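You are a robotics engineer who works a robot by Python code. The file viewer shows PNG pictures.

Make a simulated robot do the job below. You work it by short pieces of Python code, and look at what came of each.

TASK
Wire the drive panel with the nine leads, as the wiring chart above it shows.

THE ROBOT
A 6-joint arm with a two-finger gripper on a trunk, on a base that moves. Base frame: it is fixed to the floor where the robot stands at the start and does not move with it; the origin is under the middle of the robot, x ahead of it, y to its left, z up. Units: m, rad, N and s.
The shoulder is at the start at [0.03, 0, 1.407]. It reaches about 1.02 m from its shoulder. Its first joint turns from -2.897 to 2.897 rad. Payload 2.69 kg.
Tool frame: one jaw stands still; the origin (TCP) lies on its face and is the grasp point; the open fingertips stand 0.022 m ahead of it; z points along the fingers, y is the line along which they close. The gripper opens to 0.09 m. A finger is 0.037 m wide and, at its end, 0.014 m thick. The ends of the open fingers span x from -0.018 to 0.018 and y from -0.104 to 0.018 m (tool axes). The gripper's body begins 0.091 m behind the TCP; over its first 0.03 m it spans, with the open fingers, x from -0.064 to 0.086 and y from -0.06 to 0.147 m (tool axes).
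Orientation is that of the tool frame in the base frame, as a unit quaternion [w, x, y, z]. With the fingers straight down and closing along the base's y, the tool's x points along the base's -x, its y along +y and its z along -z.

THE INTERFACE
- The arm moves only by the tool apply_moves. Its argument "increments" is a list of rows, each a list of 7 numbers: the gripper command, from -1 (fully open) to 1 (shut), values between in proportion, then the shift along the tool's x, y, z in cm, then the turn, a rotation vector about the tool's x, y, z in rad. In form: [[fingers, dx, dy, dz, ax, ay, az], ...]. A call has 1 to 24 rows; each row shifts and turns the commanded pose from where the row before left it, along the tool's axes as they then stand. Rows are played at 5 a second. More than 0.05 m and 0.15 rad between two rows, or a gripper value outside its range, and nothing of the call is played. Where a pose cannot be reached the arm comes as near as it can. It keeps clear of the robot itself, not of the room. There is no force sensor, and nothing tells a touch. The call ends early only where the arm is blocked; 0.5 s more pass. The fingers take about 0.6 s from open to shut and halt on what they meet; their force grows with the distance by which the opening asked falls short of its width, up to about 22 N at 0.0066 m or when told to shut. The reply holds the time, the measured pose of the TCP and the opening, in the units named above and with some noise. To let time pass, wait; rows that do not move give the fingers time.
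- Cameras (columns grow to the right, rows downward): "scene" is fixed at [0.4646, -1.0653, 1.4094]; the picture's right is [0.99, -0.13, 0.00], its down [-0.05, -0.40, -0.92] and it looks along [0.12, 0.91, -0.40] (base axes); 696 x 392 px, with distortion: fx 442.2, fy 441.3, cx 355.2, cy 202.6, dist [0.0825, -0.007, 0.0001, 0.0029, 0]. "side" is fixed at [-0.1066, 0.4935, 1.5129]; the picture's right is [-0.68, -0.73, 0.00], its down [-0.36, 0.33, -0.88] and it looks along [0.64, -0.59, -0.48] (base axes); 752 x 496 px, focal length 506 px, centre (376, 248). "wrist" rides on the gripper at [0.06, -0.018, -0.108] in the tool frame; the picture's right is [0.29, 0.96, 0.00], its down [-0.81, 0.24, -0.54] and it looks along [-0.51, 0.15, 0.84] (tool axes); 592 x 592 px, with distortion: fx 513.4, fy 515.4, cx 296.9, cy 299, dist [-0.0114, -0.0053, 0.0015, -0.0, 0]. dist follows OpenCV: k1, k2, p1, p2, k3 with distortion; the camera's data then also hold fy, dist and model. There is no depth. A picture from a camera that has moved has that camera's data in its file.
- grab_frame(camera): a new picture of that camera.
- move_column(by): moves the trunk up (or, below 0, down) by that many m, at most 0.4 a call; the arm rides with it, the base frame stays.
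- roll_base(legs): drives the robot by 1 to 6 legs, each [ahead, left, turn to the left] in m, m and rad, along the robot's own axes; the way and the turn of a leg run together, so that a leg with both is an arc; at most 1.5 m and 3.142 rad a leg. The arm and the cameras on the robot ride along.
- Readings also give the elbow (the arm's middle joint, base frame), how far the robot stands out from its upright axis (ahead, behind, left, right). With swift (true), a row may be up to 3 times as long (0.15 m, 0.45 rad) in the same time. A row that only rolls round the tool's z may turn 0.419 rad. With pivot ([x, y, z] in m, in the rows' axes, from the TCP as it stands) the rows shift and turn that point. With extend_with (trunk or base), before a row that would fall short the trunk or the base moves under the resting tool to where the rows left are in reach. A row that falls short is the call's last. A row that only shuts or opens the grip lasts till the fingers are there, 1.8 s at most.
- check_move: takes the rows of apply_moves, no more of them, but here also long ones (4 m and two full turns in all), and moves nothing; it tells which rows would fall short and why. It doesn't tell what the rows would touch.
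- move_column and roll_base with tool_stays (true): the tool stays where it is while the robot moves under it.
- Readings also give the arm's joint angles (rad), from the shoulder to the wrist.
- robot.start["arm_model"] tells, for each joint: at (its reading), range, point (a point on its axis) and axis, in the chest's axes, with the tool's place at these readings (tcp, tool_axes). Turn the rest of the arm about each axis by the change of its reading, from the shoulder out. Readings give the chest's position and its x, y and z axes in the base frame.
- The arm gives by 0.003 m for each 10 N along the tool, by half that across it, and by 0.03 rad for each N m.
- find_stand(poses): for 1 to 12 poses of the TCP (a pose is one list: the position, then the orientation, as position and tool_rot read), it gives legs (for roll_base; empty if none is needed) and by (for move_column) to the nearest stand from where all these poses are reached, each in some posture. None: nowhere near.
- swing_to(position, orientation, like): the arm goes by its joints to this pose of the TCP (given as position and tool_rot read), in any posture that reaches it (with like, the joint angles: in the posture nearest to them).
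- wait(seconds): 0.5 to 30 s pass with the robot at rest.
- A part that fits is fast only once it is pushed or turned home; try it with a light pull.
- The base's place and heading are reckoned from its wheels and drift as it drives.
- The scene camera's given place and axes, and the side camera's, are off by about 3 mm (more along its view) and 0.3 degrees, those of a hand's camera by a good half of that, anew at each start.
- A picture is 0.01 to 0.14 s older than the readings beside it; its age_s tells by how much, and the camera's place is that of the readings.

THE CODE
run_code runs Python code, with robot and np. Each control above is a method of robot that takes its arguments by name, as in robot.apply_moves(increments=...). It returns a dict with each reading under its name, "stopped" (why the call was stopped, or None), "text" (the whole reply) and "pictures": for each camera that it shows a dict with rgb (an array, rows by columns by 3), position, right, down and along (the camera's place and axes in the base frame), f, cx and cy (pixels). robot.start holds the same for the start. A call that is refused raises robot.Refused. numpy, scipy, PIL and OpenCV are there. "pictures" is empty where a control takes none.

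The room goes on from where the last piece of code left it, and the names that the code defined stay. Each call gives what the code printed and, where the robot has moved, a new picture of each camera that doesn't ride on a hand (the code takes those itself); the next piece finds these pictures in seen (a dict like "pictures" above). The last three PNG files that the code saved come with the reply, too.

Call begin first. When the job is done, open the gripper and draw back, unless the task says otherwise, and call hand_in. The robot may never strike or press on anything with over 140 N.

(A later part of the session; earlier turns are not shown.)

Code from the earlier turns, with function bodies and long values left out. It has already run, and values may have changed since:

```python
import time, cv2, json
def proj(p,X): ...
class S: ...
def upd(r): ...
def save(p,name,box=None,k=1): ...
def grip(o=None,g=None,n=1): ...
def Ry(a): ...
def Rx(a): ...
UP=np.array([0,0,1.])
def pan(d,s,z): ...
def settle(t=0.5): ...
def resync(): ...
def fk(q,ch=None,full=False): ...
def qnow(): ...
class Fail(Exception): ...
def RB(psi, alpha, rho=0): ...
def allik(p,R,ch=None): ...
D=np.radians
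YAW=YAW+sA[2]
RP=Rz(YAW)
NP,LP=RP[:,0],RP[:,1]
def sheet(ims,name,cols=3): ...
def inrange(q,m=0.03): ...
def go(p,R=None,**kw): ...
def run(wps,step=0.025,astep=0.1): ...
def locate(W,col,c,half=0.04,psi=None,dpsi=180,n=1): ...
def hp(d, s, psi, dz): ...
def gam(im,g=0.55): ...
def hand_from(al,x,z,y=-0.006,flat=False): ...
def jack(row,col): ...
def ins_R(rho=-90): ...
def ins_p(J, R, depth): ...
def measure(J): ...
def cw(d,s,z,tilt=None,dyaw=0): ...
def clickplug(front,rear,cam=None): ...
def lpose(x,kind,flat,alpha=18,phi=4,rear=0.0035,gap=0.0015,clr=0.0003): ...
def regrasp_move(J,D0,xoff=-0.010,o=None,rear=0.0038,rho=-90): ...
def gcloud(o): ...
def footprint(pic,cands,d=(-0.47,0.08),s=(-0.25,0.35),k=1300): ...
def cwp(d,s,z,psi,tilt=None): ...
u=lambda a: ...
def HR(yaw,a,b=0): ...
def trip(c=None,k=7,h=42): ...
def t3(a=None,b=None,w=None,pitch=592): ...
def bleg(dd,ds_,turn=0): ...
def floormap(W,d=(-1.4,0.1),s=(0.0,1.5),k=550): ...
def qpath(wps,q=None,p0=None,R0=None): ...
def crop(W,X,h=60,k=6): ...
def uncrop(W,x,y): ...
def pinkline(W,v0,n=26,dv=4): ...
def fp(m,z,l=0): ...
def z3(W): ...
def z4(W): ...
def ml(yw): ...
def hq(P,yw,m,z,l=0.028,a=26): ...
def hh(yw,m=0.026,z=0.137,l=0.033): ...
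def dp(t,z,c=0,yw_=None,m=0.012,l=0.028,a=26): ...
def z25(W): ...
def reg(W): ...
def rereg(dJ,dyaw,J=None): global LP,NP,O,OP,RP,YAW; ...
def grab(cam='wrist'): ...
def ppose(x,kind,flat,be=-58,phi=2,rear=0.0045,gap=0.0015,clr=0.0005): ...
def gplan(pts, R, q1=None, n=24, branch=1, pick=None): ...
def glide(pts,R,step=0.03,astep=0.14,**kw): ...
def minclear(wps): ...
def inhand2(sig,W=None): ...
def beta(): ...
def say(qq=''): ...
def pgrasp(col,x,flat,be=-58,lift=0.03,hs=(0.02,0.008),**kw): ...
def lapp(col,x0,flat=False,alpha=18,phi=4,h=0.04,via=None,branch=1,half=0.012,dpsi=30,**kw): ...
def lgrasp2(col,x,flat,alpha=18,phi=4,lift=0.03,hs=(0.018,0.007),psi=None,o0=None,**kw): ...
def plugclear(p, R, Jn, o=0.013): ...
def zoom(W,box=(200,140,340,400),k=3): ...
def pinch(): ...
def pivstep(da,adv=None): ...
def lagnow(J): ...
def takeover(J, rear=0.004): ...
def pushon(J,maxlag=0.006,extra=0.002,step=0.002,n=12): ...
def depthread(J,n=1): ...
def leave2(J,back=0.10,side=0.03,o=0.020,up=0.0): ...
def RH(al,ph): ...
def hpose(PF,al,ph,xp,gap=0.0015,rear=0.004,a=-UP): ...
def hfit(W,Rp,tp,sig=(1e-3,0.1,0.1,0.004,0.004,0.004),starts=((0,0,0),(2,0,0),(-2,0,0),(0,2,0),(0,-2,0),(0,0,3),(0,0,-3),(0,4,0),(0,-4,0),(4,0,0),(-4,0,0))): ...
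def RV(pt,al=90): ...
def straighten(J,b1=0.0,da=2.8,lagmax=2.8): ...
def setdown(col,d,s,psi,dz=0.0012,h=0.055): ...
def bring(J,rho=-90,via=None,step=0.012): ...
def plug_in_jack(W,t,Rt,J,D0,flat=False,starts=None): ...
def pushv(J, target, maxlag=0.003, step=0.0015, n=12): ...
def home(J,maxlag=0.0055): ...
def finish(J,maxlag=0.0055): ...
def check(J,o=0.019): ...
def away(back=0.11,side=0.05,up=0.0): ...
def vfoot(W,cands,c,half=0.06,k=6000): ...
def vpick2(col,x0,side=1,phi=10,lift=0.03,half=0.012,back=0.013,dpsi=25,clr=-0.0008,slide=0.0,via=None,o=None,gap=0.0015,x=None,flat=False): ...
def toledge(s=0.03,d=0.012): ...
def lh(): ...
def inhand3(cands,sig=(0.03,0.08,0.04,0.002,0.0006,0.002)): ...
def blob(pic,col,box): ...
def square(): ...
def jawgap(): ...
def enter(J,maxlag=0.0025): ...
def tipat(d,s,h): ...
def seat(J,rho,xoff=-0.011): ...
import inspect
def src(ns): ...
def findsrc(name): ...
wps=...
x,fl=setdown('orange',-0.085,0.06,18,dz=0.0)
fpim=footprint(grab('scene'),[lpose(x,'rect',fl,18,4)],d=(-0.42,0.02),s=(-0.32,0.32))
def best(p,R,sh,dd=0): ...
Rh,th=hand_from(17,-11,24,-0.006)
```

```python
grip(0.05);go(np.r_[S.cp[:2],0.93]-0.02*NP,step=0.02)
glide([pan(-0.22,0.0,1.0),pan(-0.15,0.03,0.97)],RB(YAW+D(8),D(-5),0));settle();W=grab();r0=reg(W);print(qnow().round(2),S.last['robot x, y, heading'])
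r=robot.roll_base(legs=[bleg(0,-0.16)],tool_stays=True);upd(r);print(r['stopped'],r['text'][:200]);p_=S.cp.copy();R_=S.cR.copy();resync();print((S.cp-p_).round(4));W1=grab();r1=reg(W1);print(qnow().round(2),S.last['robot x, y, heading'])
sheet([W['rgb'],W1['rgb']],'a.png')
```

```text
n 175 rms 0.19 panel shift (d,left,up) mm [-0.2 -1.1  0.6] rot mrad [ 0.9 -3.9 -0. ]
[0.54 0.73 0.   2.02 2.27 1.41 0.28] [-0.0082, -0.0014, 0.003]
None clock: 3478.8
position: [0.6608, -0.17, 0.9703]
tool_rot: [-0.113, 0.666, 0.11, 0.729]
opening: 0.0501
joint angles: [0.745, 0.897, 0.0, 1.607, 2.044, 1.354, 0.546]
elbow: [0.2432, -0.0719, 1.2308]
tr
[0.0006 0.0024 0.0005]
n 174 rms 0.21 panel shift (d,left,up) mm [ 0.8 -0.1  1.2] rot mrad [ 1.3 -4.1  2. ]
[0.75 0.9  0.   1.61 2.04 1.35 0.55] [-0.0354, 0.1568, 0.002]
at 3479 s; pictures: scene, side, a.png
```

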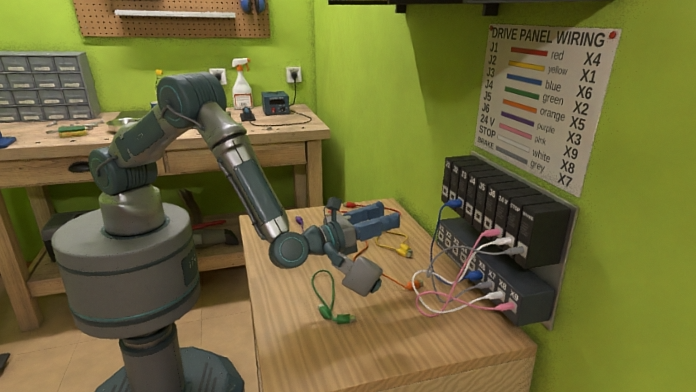

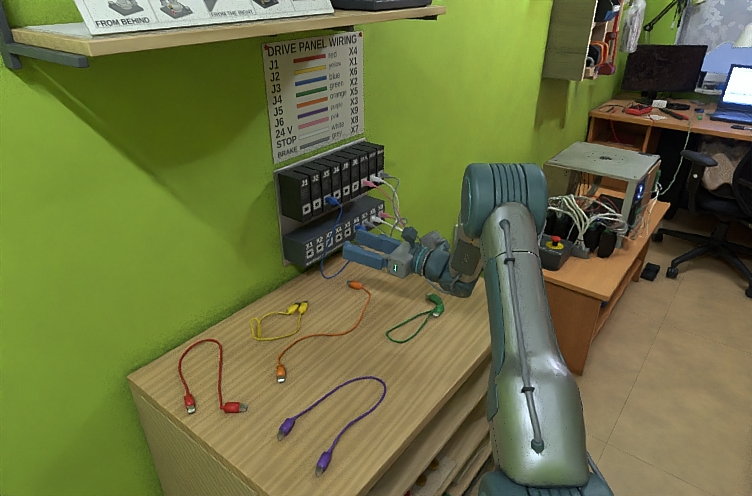

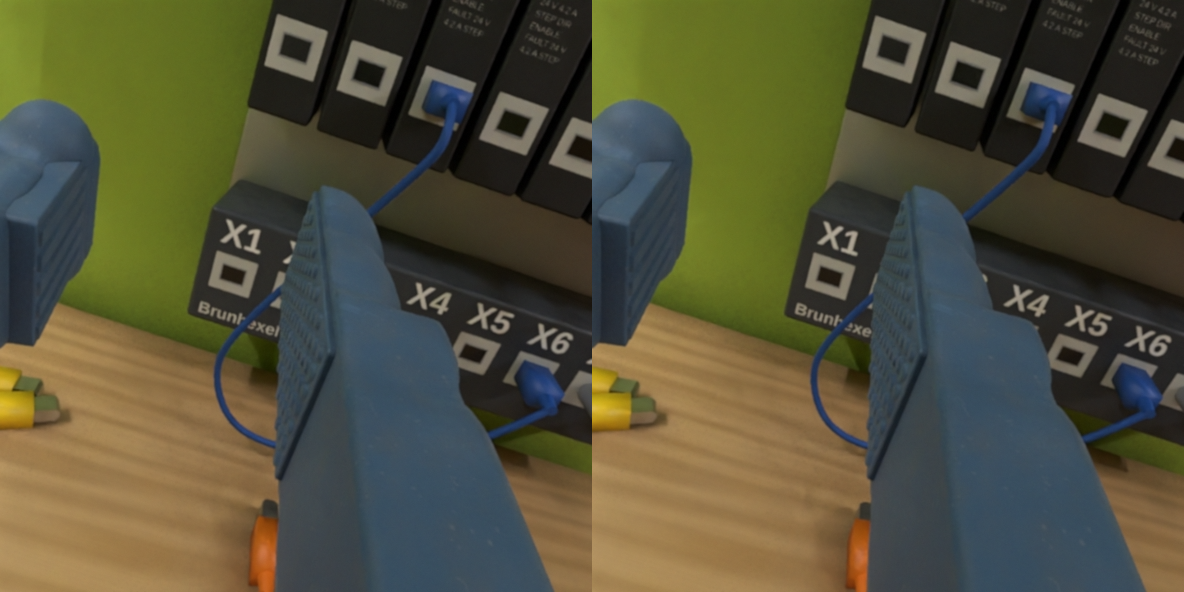

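```python
rereg(r1[0]-r0[0],0.002)
def heading(p):
    b=S.last['robot x, y, heading'];return np.arctan2(p[1]-b[1],p[0]-0.03-b[0])
pg,Rg=lpose(x,'rect',False,17,4);grip(0.035);go(pg+[0,0,0.04]-0.015*Rg[:,2],Rg,step=0.02);settle();S.W=W=grab()
x,fl,S.im=locate(W,'orange',x[:2]-0.013*u(x[2]),0.01,x[2],15)[0]
lgrasp2('orange',x,fl,17,4,lift=0.03,hs=(0.018,0.007),rear=0.004);square();
```

```text
orange score 1.28 ds [-0.0826  0.0602] psi 18.6 up [(99, 0.82), (42, 0.34)]
clearances [ 9. 21.  3.  5.]
 h 0.018 (121, 0.83) moved 0.5 psi 18.7
 h 0.007 (116, 0.79) moved 0.7 psi 18.5
 refit (116, 0.79) need [-0.6  0.7 -5.4] psi 18.5
 refit (107, 0.79) need [ 0.2 -0.1 -0.7] psi 18.8
expected [-10.   -6.1  25.4] alpha 17.1
opening 0.0121 0.0121 q [0.71 1.05 0.   1.33 1.78 0.97 0.71]
in hand (61, 0.94) [-10.6  -6.5  26.6] alpha 19.9 side -1.1 roll 3.0 open 0.0121
maxdepth 7.5
in hand (61, 0.92) [-10.7  -6.4  26.7] alpha 20.0 side -0.9 roll 1.9 open 0.0121
at 3493 s; pictures: scene, side, a.png
```

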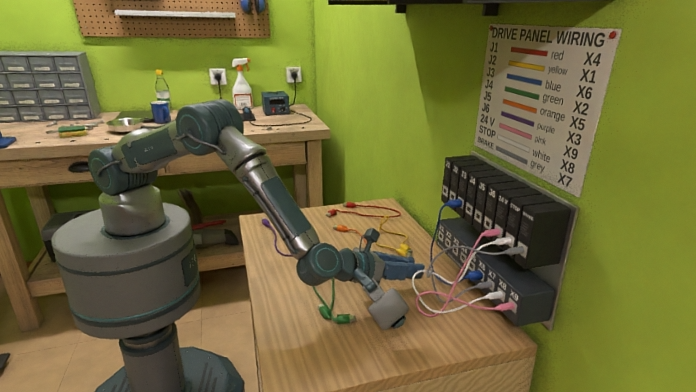

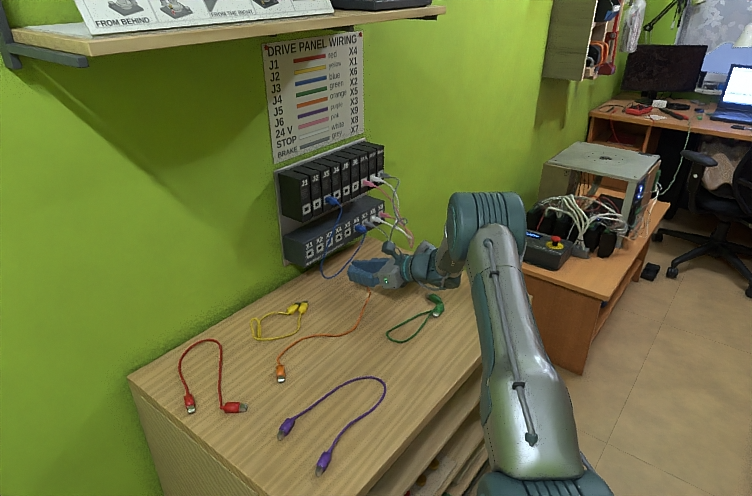

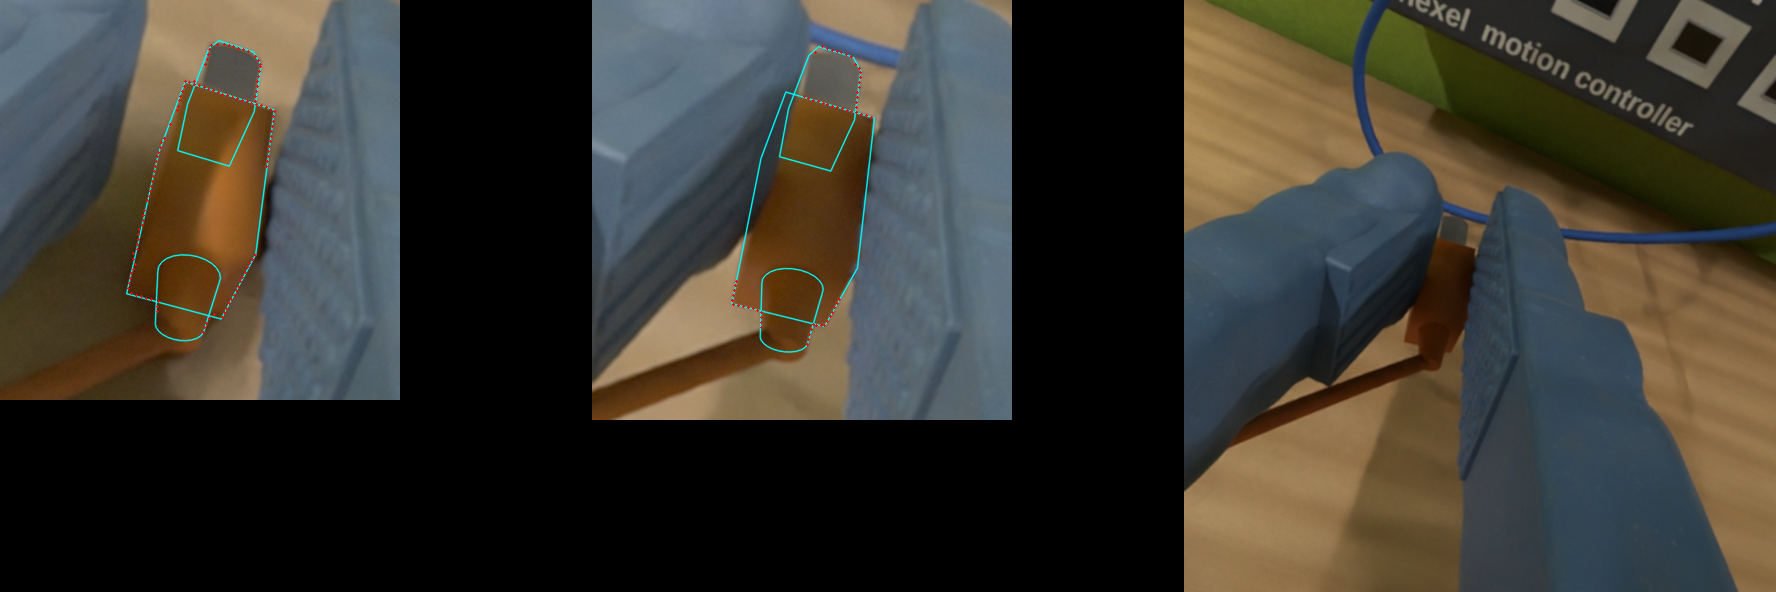

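```python
J=jack(0,5)
bring(J,-90,via=lambda R:[(S.cp+[0,0,0.06],S.cR),(ins_p(J,R,-0.07)+LP*0.04+UP*0.025,R@Ry(D(6))),(ins_p(J,R,-0.04)+LP*0.01+UP*0.008,R)])
```

```text
in hand (46, 0.73) [-10.6  -6.3  26.8] alpha 20.7 side -0.9 roll 3.3 open 0.0116
maxdepth 7.3 q [ 0.6   1.09  0.    1.34  2.62  0.96 -1.26]
tip (in,left,up) mm [-19.92   0.92   0.15] axis yaw 0.8 pitch -0.1 n 89 read [-20.3   0.3   0.3]
at 3501 s; pictures: scene, side, a.png
```

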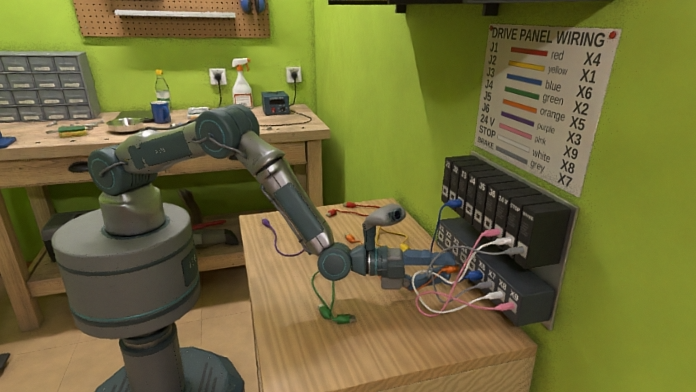

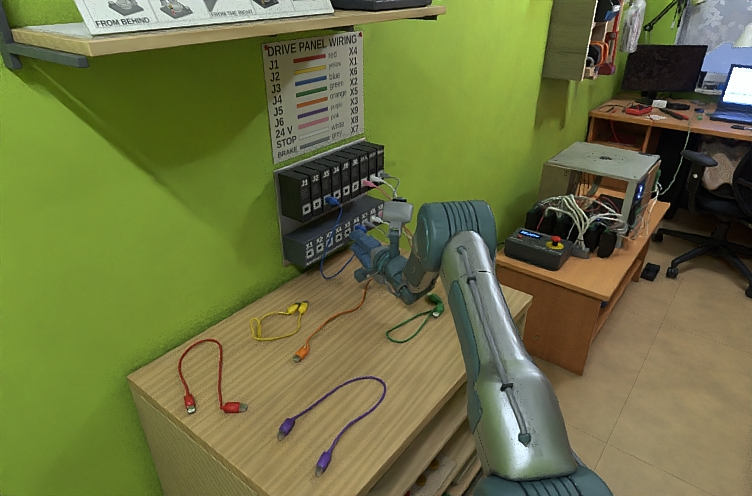

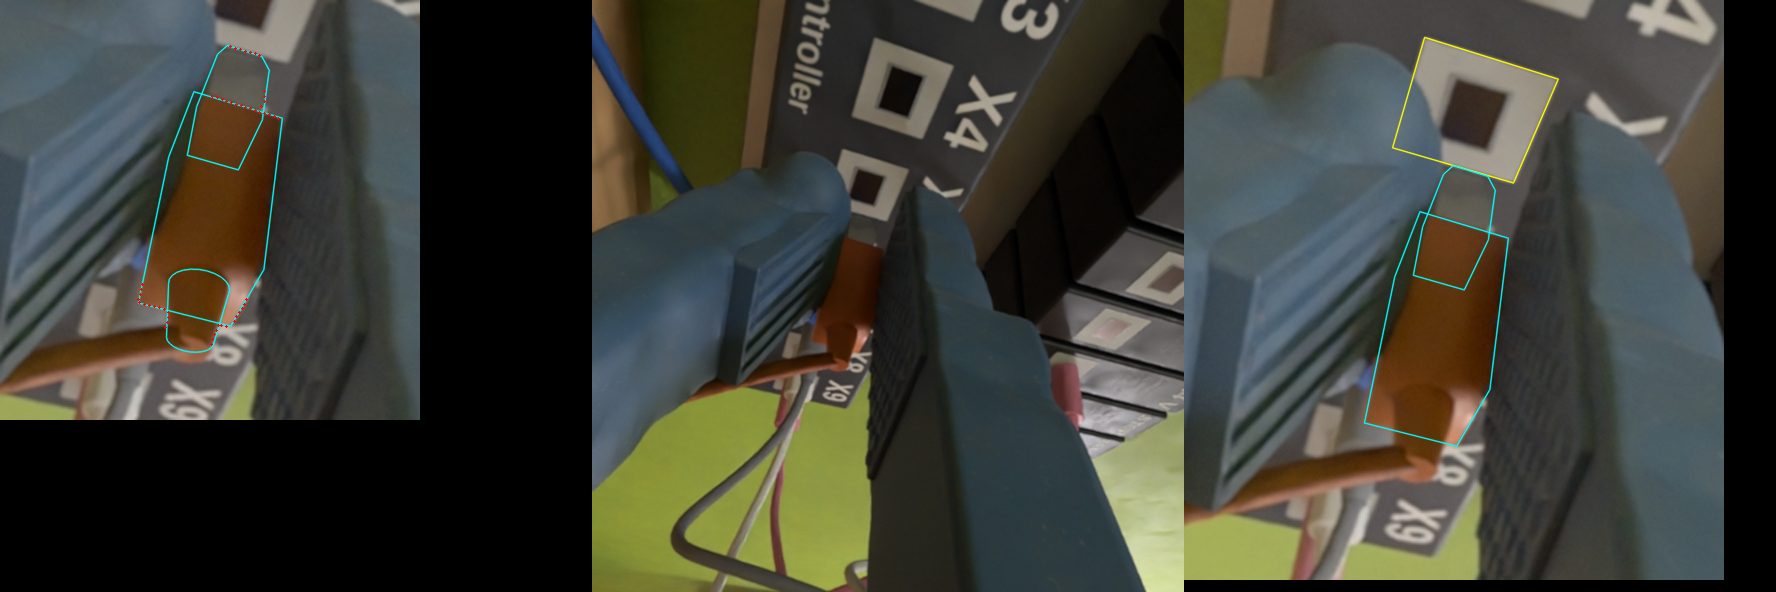

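```python
seat(J,-90,xoff=-0.011)
```

```text
tip (in,left,up) mm [-5.72  0.41  0.55] axis yaw 0.9 pitch -0.0 n 81 read [-7.9 -0.8  1.1]
tip (in,left,up) mm [-3.24 -0.31 -0.61] axis yaw 0.8 pitch -0.0 n 73 read [-4.3 -0.7 -0.8]
tip (in,left,up) mm [-2.06 -0.49 -0.64] axis yaw 0.9 pitch -0.1 n 73 read [-3.6 -0.9 -0.8]
tip (in,left,up) mm [-1.5   0.51 -0.59] axis yaw 0.8 pitch -0.0 n 73 read [-2.3 -0.6  0.2]
tip (in,left,up) mm [-2.69  0.02  0.41] axis yaw 0.8 pitch -0.1 n 73 read [-4.5 -0.6  0.5]
tip (in,left,up) mm [-2.68  0.02  0.36] axis yaw 0.9 pitch -0.1 n 74 read [-4.5 -0.6  0.5]
-1.1(0.7 0.4) lag 0.4 | 0.4(0.2 0.6) lag 0.3 | 1.2(0.1 0.7) lag 0.9 | 2.9(0.1 -0.1) lag 0.8 | 3.9(-0.4 0.2) lag 1.2 | 4.7(-0.7 0.1) lag 1.8 | 6.7(-0.8 0.1) lag 1.1 | 7.9(-0.9 0.2) lag 1.4 open 0.0116
target 6.8 jaw gap -0.2
tip (in,left,up) mm [ 7.48 -0.56  1.91] axis yaw -0.2 pitch -0.1 n 125 read [ 5.8 -2.   1.3]
tip (in,left,up) mm [6.99 0.75 0.57] axis yaw -0.2 pitch -0.1 n 122 read [ 5.2 -1.4  0.6]
plug in jack (82, 0.73) depth 7.4 yaw 1.7 pitch 1.6 in tool [-12.   -7.6  25.7] beta 1.9 side 1.7
opening 0.0122 pinch x -12.8 shift 1.0
tip (in,left,up) mm [ 6.9  -0.49  0.77] axis yaw -0.2 pitch -0.2 n 116 read [ 6.2 -1.5  1.1]
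7.9(-0.4 0.7) lag 2.1 | 8.6(-0.6 0.6) lag 3.4 | 9.4(-0.6 0.6) lag 4.3 | 10.0(-0.6 0.5) lag 5.6 open 0.0114
jaw 6.6
plug in jack (26, 0.62) depth 8.7 yaw -1.2 pitch -0.5 in tool [-12.1  -6.3  24.4] beta -0.9 side -0.5
plug in jack (71, 0.63) depth 12.3 yaw 6.3 pitch 0.6 in tool [-12.7  -7.5  30.2] beta 6.5 side 0.6
at 3531 s; pictures: scene, side, a.png
```

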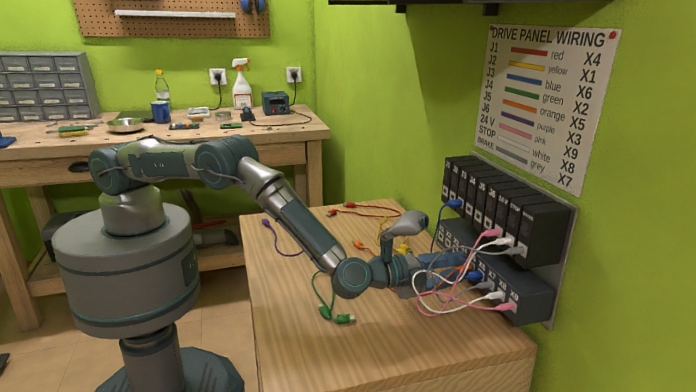

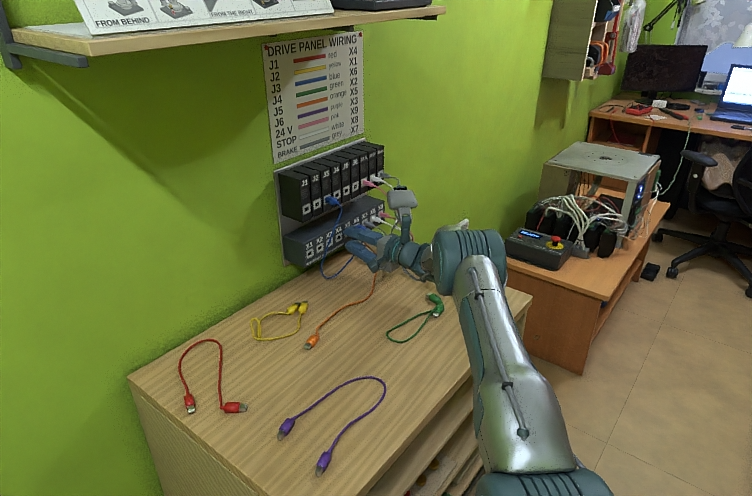

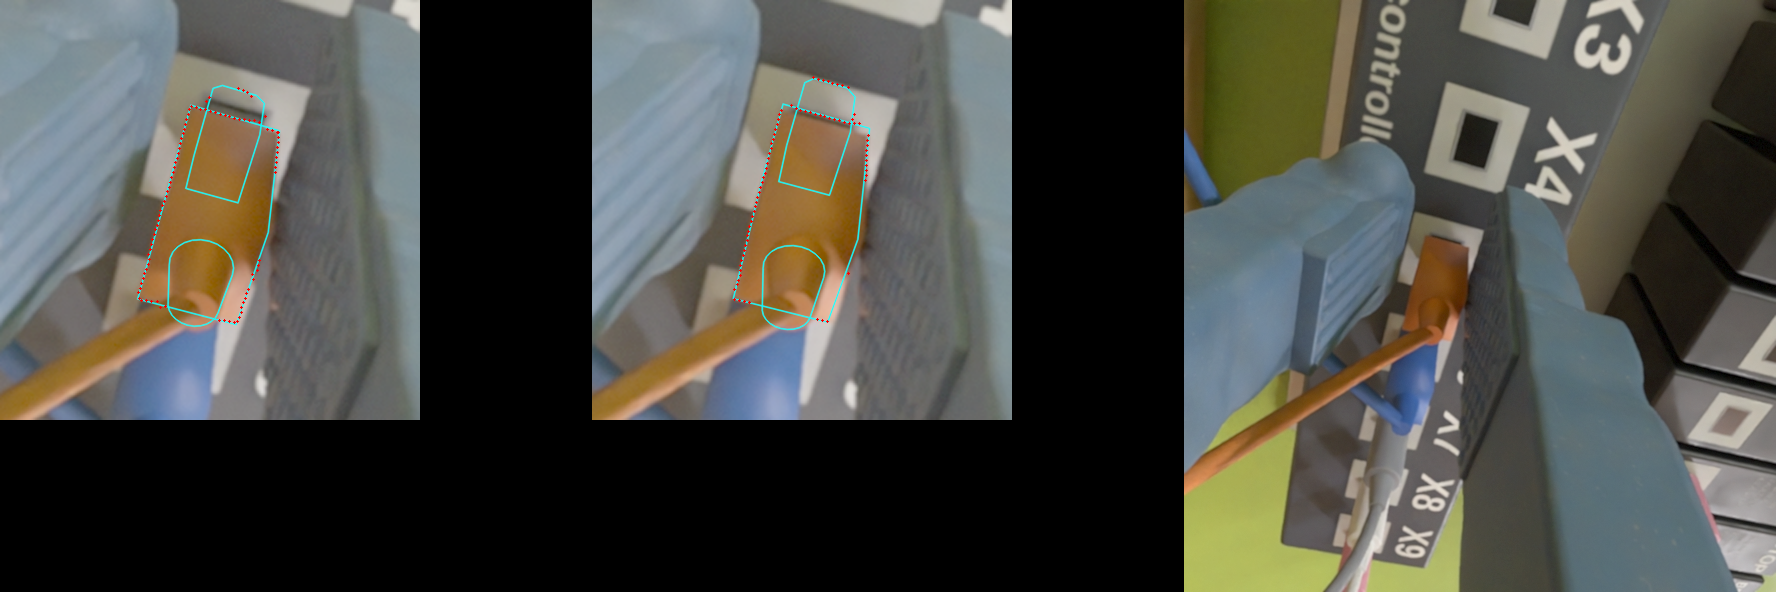

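```python
S.pen=0.012;go(S.cp-S.cR[:,1]*0.001,step=0.002);e=measure(J)
dep,R_,t_,im=plug_in_jack(S.W,S.t,S.Rt,J,0.009,starts=[(0,0,0),(0,1.5,0),(0,0,1),(0,0,-1)])
finish(J,0.0085);dep=check(J);sheet([gam(im,0.7),gam(S.im,0.7),gam(S.W['rgb'],0.7)],'a.png')
```

```text
tip (in,left,up) mm [7.17 0.09 0.49] axis yaw 0.0 pitch 0.0 n 121 read [ 7.  -0.5  0.3]
plug in jack (68, 0.72) depth 8.8 yaw -1.3 pitch 0.3 in tool [-12.8  -6.6  27.3] beta -1.1 side 0.3
opening 0.0122 pinch x -12.3 shift -0.5
tip (in,left,up) mm [9.11 1.03 0.46] axis yaw 0.0 pitch -0.0 n 111 read [7.7 0.1 0.9]
9.1(1.0 0.4) lag 2.8 | 9.1(0.9 0.3) lag 4.7 | 9.3(0.7 0.3) lag 6.2 | 11.8(0.6 0.2) lag 5.5 | 13.2(0.6 0.2) lag 5.9 | 13.3(0.5 0.1) lag 7.6 | 13.4(0.3 0.0) lag 9.4 open 0.0116
jaw 2.8
plug in jack (32, 0.65) depth 13.2 yaw 3.4 pitch -0.7 in tool [-12.8  -5.9  25.1] beta 3.7 side -0.5
plug in jack (89, 0.77) depth 12.8 yaw 4.1 pitch 0.9 in tool [-13.1  -7.8  26.9] beta 3.9 side 1.0
at 3545 s; pictures: scene, side, a.png
```

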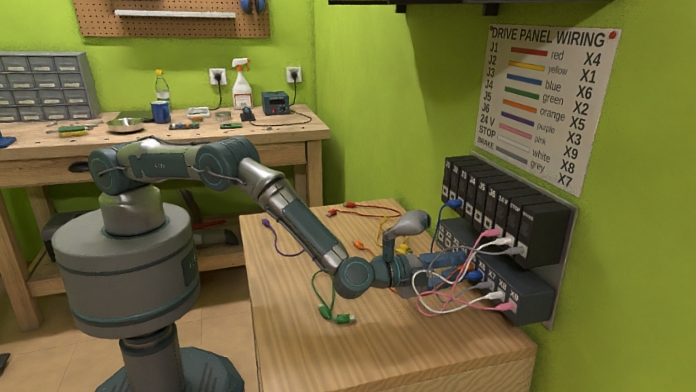

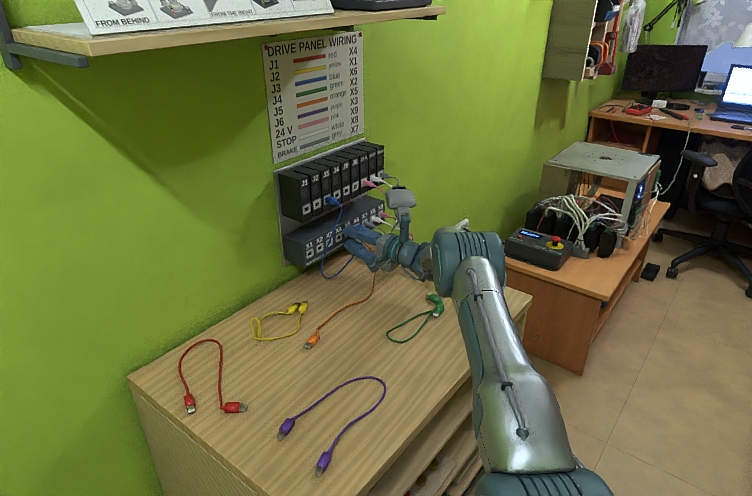

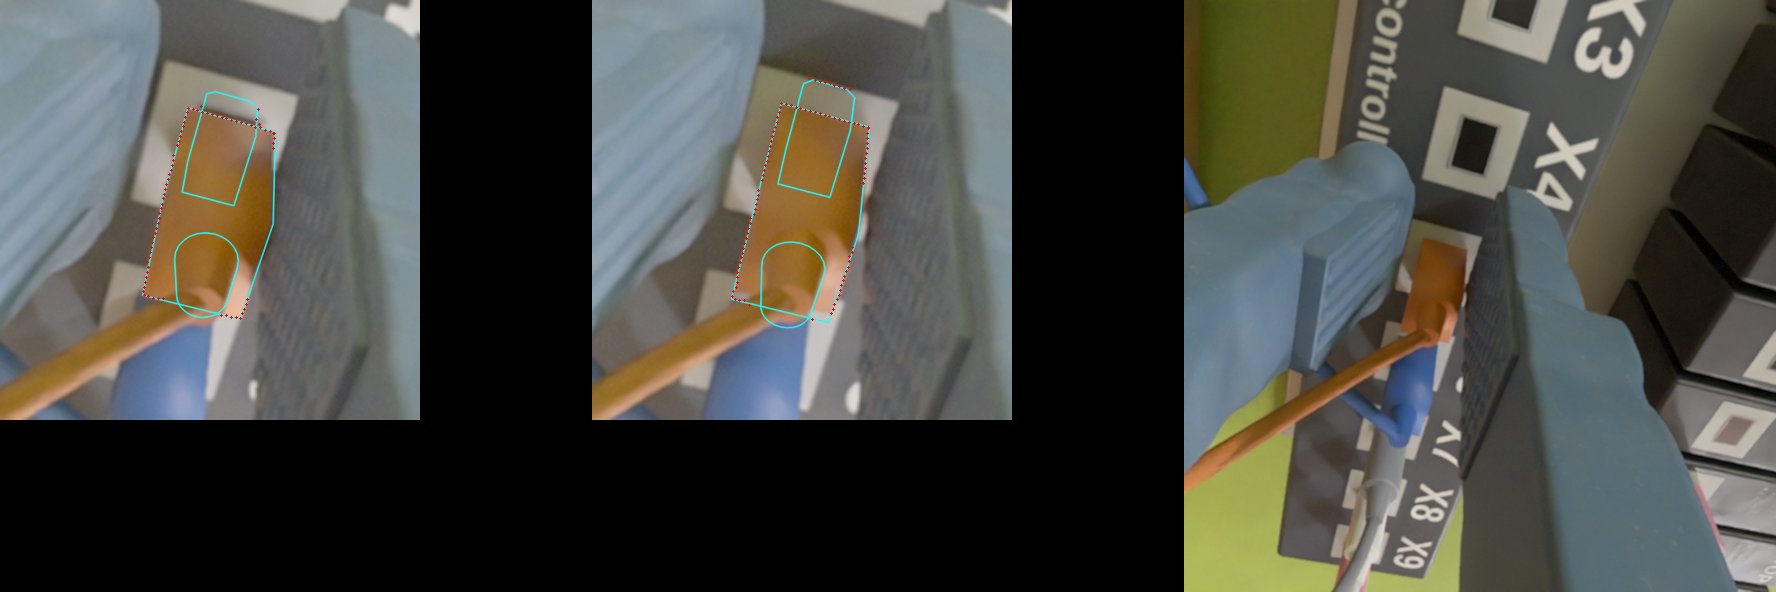

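```python
def seat(J,rho,xoff=-0.011,maxlag=0.0078):
    e=enter(J)
    if e[0]<0.005: raise Fail('not entered')
    T=0.015 if rho==0 else 0.013
    regrasp_move(J,e[0]-0.001,xoff=xoff,rho=rho,o=T+0.0045);dep,R_,t_,im0=plug_in_jack(S.W,S.t,S.Rt,J,e[0]-0.001)
    if not 0.004<dep<0.012: sheet([gam(im0,0.7),gam(S.W['rgb'],0.7)],'a.png');raise Fail('odd depth')
    finish(J,maxlag);dep=check(J,T+0.006);sheet([gam(im0,0.7),gam(S.im,0.7),gam(S.W['rgb'],0.7)],'a.png');return dep
away(0.10,0.045,0.04)
sd=grab('side');xb=clickplug((309,345),(316,335),sd)
grip(0.06);glide([pan(-0.18,-0.03,1.02),np.r_[xb[:2],0.92]-0.015*NP],RB(xb[2],D(88),0));settle();W=grab();xb,fl,im=locate(W,'orange',xb[:2]-0.013*u(xb[2]),0.02,xb[2],50)[0];sheet([im,W['rgb']],'a.png');print(qnow().round(2))
```

```text
[-0.167 -0.181] 119.0
orange score 0.81 ds [-0.1649 -0.1749] psi 113.4 flat [(45, 0.58), (60, 0.76)]
[0.23 0.63 0.   1.46 0.04 1.07 0.81]
at 3557 s; pictures: scene, side, a.png
```

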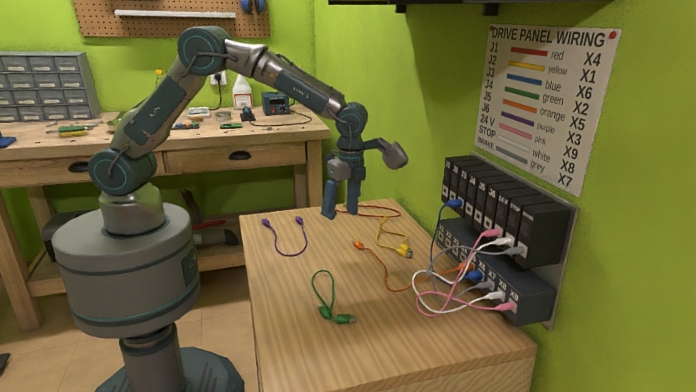

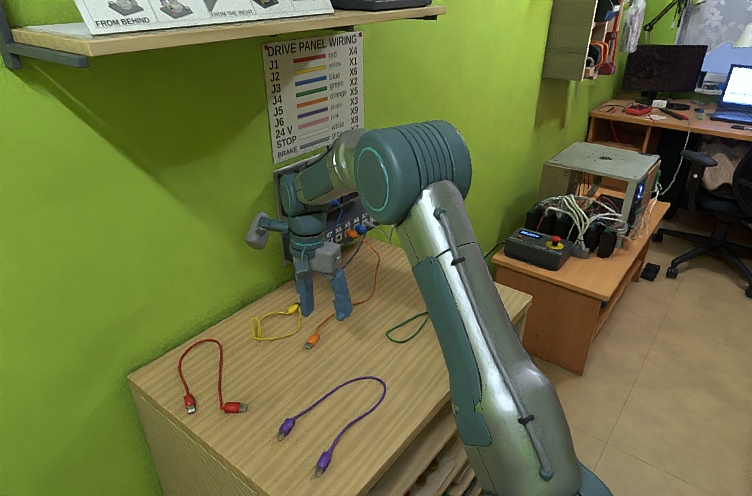

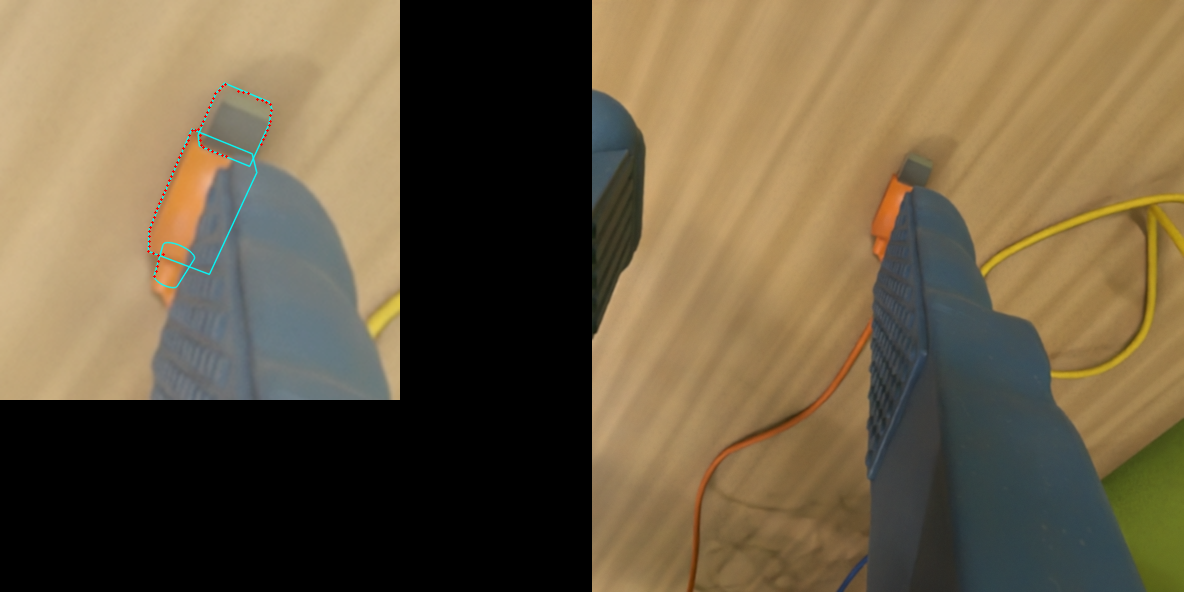

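```python
vpick2('orange',xb,side=1,phi=9,back=0.008,clr=0.0003,half=0.008,dpsi=15)
wps=[hp(-0.20,-0.14,90,0.03),hp(-0.21,-0.08,50,0.025),hp(-0.16,-0.04,22,0.02),hp(-0.11,-0.03,22,0.015)];qpath(wps);print(minclear(wps))
```

```text
orange score 1.12 ds [-0.1637 -0.175 ] psi 113.1 flat [(64, 0.42), (124, 0.78)]
descend [-0.2  0.9 -0.2]
opening 0.014 0.014 q [0.25 0.7  0.   1.54 0.13 0.78 0.83]
True [-0.193 -0.132  0.852] [0.32 0.66 0.   1.63 0.08 0.7  1.2 ] elbow [-0.5  -0.28  1.3 ] wrist [-0.23 -0.14  1.09]
True [-0.21  -0.07   0.847] [ 0.38  0.7   0.    1.57 -0.07  0.73  1.94] elbow [-0.5  -0.26  1.29] wrist [-0.23 -0.1   1.08]
True [-0.164 -0.03   0.842] [ 0.37  0.86  0.    1.26 -0.14  0.91  2.47] elbow [-0.46 -0.24  1.24] wrist [-0.17 -0.07  1.08]
True [-0.114 -0.02   0.837] [ 0.35  1.    0.    0.99 -0.13  1.04  2.48] elbow [-0.43 -0.23  1.19] wrist [-0.12 -0.06  1.07]
(np.float64(0.015), 'table')
at 3573 s; pictures: scene, side, a.png
```

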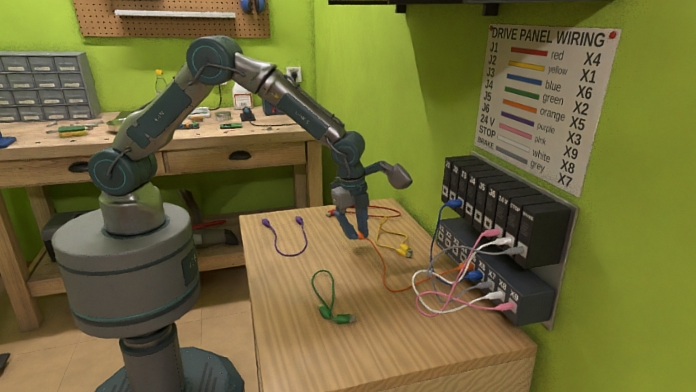

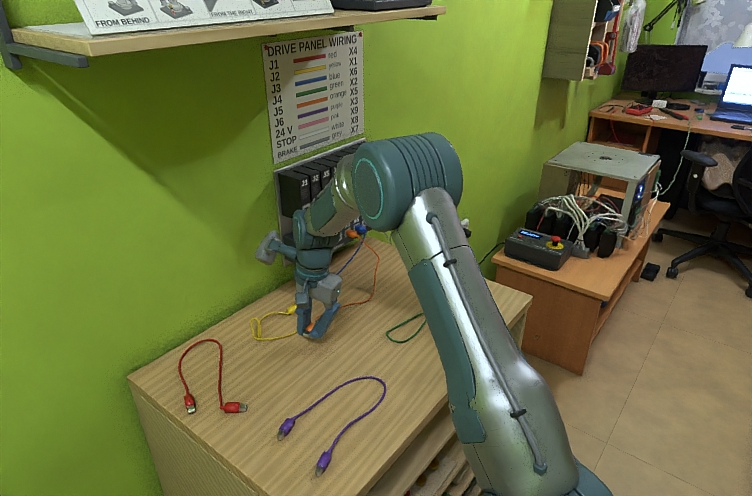

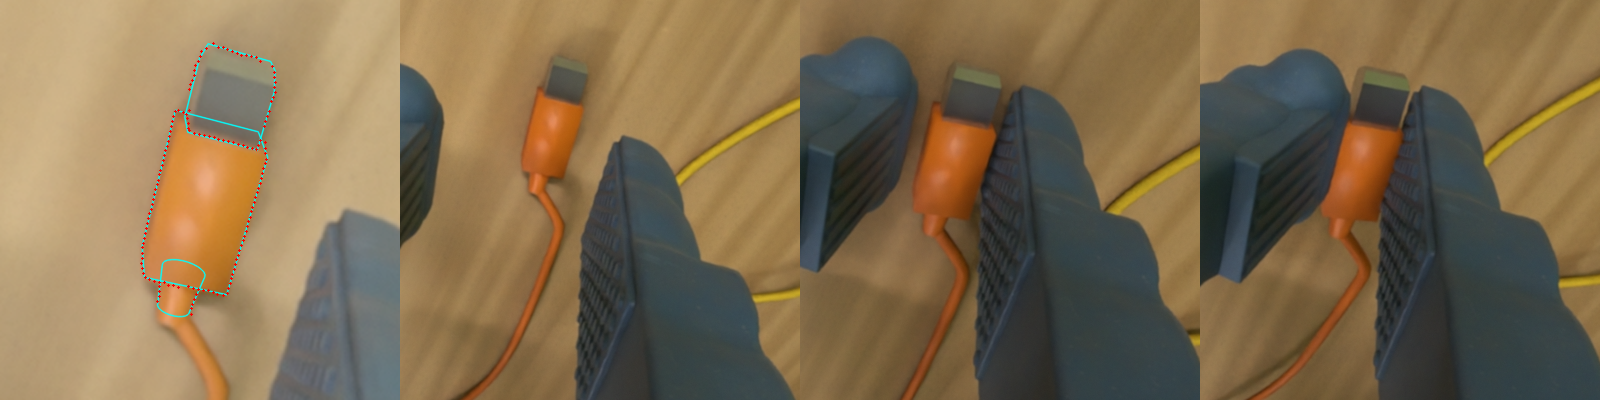

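```python
run(wps,step=0.012,astep=0.08);x,fl=setdown('orange',-0.10,-0.03,22)
fpim=footprint(grab('scene'),[lpose(x,'rect',fl,17,4)],d=(-0.42,0.02),s=(-0.2,0.32))
sheet([fpim,S.W['rgb']],'a.png',cols=2)
```

```text
orange score 1.09 ds [-0.0982 -0.0275] psi 21.1 flat [(82, 0.54), (108, 0.69)]
at 3586 s; pictures: scene, side, a.png
```

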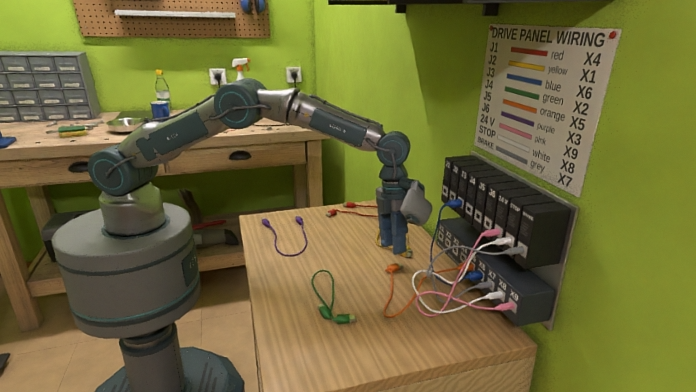

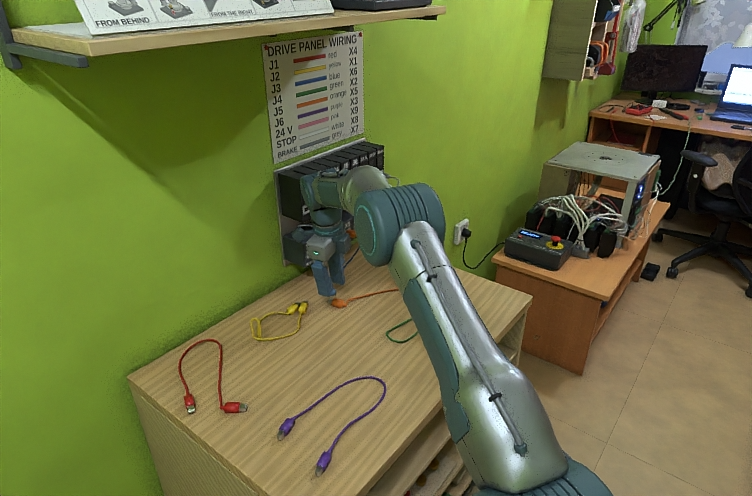

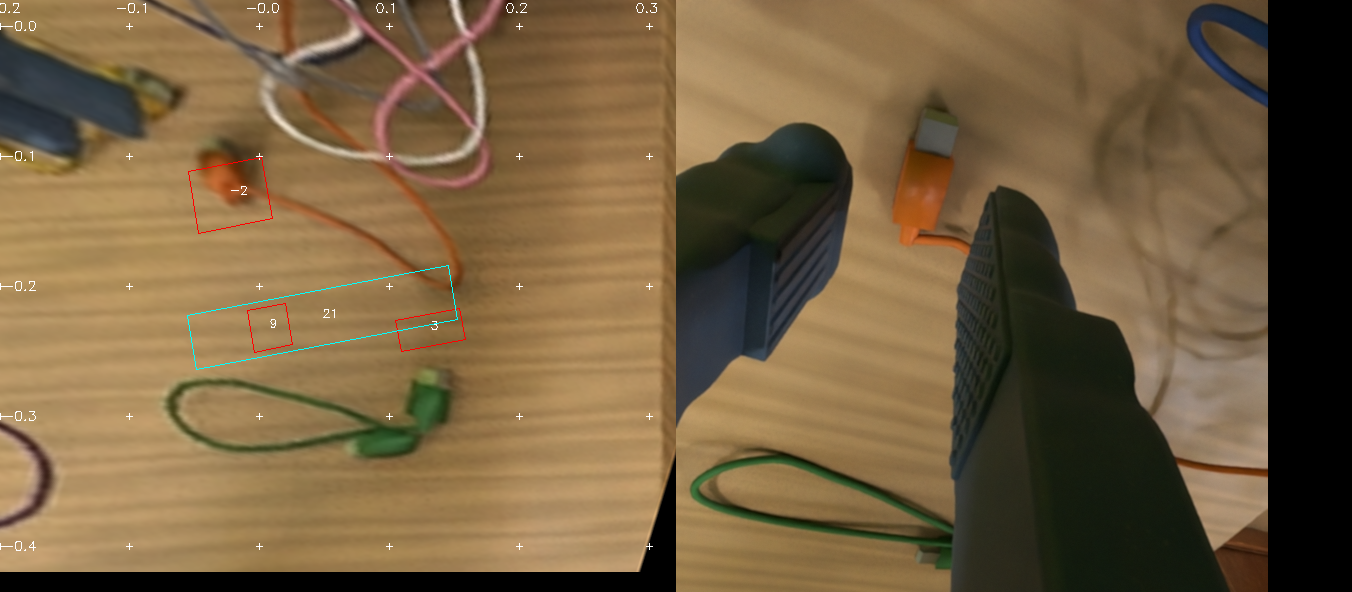

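```python
x,fl=lapp('orange',x,True,alpha=18,phi=4,via=[pan(-0.22,-0.05,1.0)])
sheet([S.im,S.W['rgb']],'b.png')
lgrasp2('orange',x,True,18,4,lift=0.03,hs=(0.018,0.007),rear=0.004);square();
```

```text
orange score 1.28 ds [-0.0995 -0.0266] psi 20.7 flat [(45, 0.38), (93, 0.73)]
clearances [11. 23.  6.  7.]
 h 0.018 (96, 0.64) moved 0.9 psi 21.2
 h 0.007 (124, 0.81) moved 1.2 psi 20.7
 refit (124, 0.81) need [ 1.4  1.7 -7.3] psi 20.7
 refit (72, 0.53) need [-1.1 -1.1  0.2] psi 21.3
 refit (87, 0.62) need [ 1.2 -0.1 -1. ] psi 21.1
expected [-10.5  -7.   27.2] alpha 18.3
opening 0.0138 0.0138 q [0.65 0.93 0.   1.61 1.87 0.99 0.53]
in hand (62, 0.93) [-10.   -7.8  27.5] alpha 16.7 side -1.6 roll 3.3 open 0.0138
maxdepth 10.3
in hand (63, 0.91) [-10.1  -7.7  27.6] alpha 16.6 side -1.2 roll 1.8 open 0.0138
at 3606 s; pictures: scene, side, b.png, a.png
```

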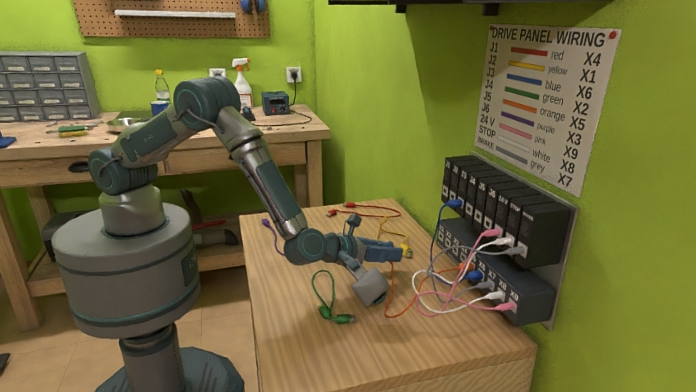

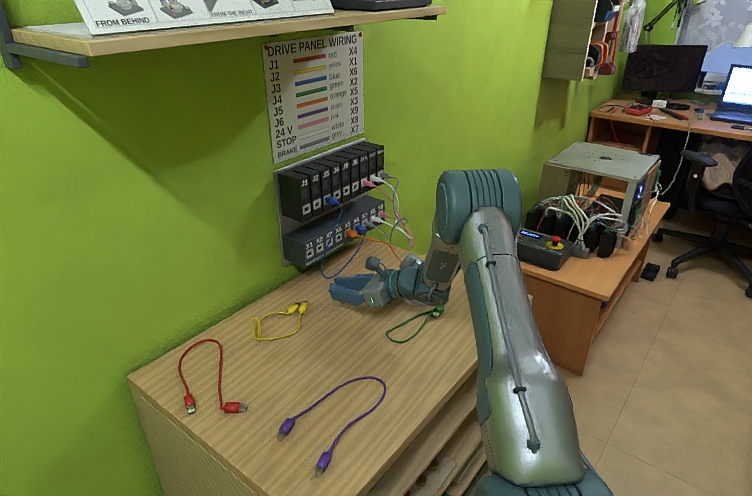

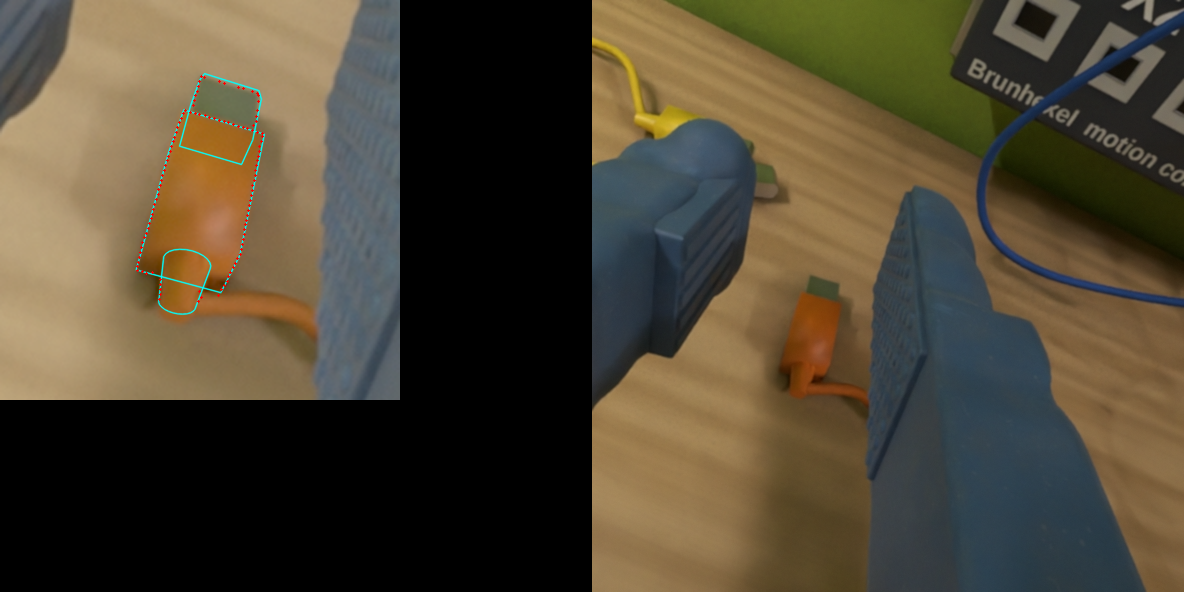

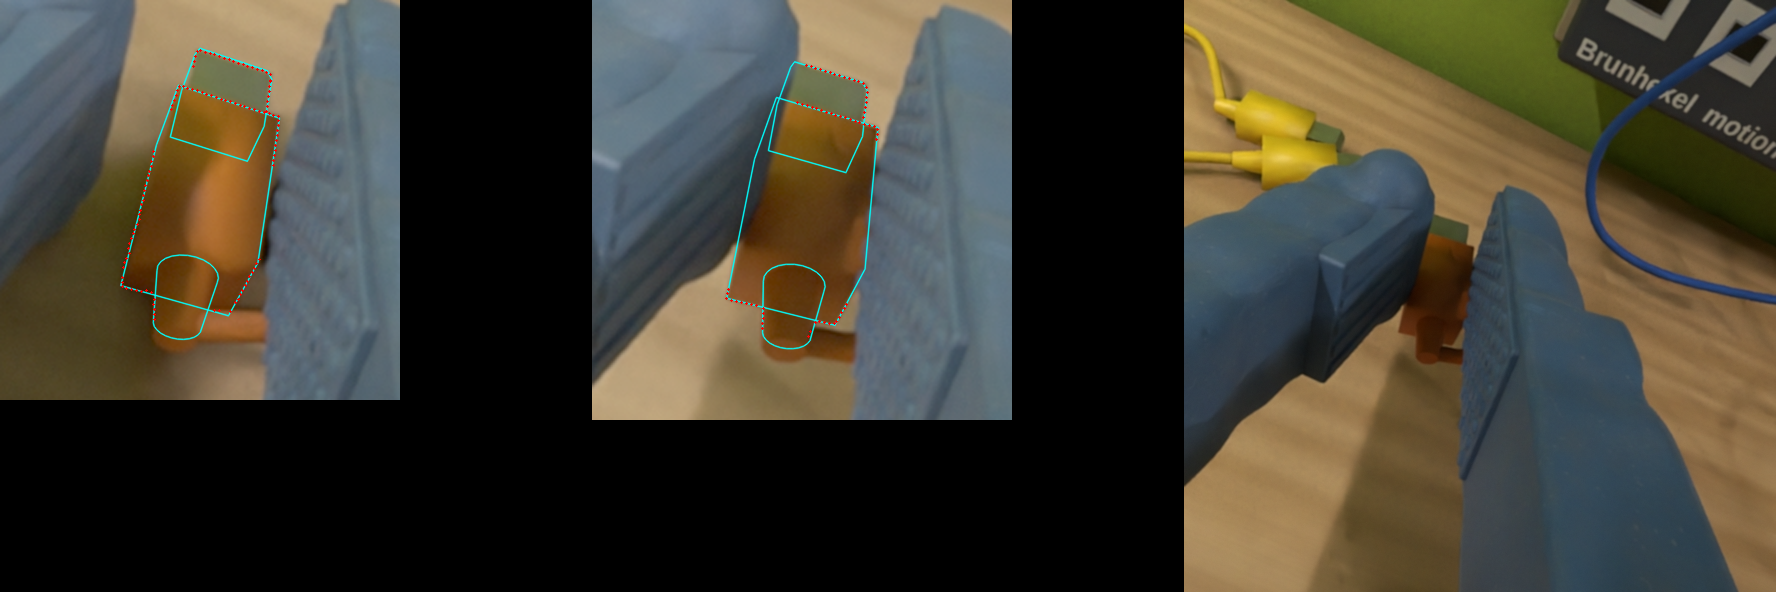

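```python
def overlay(poses,box_sc=(380,150,600,350),box_sd=(250,130,470,330),k=4,o=0.015):
    out=[]
    for cam,box in(('scene',box_sc),('side',box_sd)):
        p=grab(cam);im=cv2.resize(p['rgb'][box[1]:box[3],box[0]:box[2]],None,fx=k,fy=k,interpolation=cv2.INTER_CUBIC)
        for (t,R),c in zip(poses,[(0,255,255),(255,0,0),(255,255,0)]):
            for uv in proj(p,gcloud(o)@R.T+t): cv2.circle(im,tuple(int(v) for v in(uv-box[:2]+.5)*k),1,c,-1)
        out.append(im)
    return out
J=jack(1,5);R=ins_R(0);R0=RB(YAW,0,0)
print(len(gcloud(0.015)));sheet(overlay([(J+UP*0.010-NP*0.025-LP*0.007,R0)]),'a.png')
```

```text
91
at 3606 s; pictures: a.png
```

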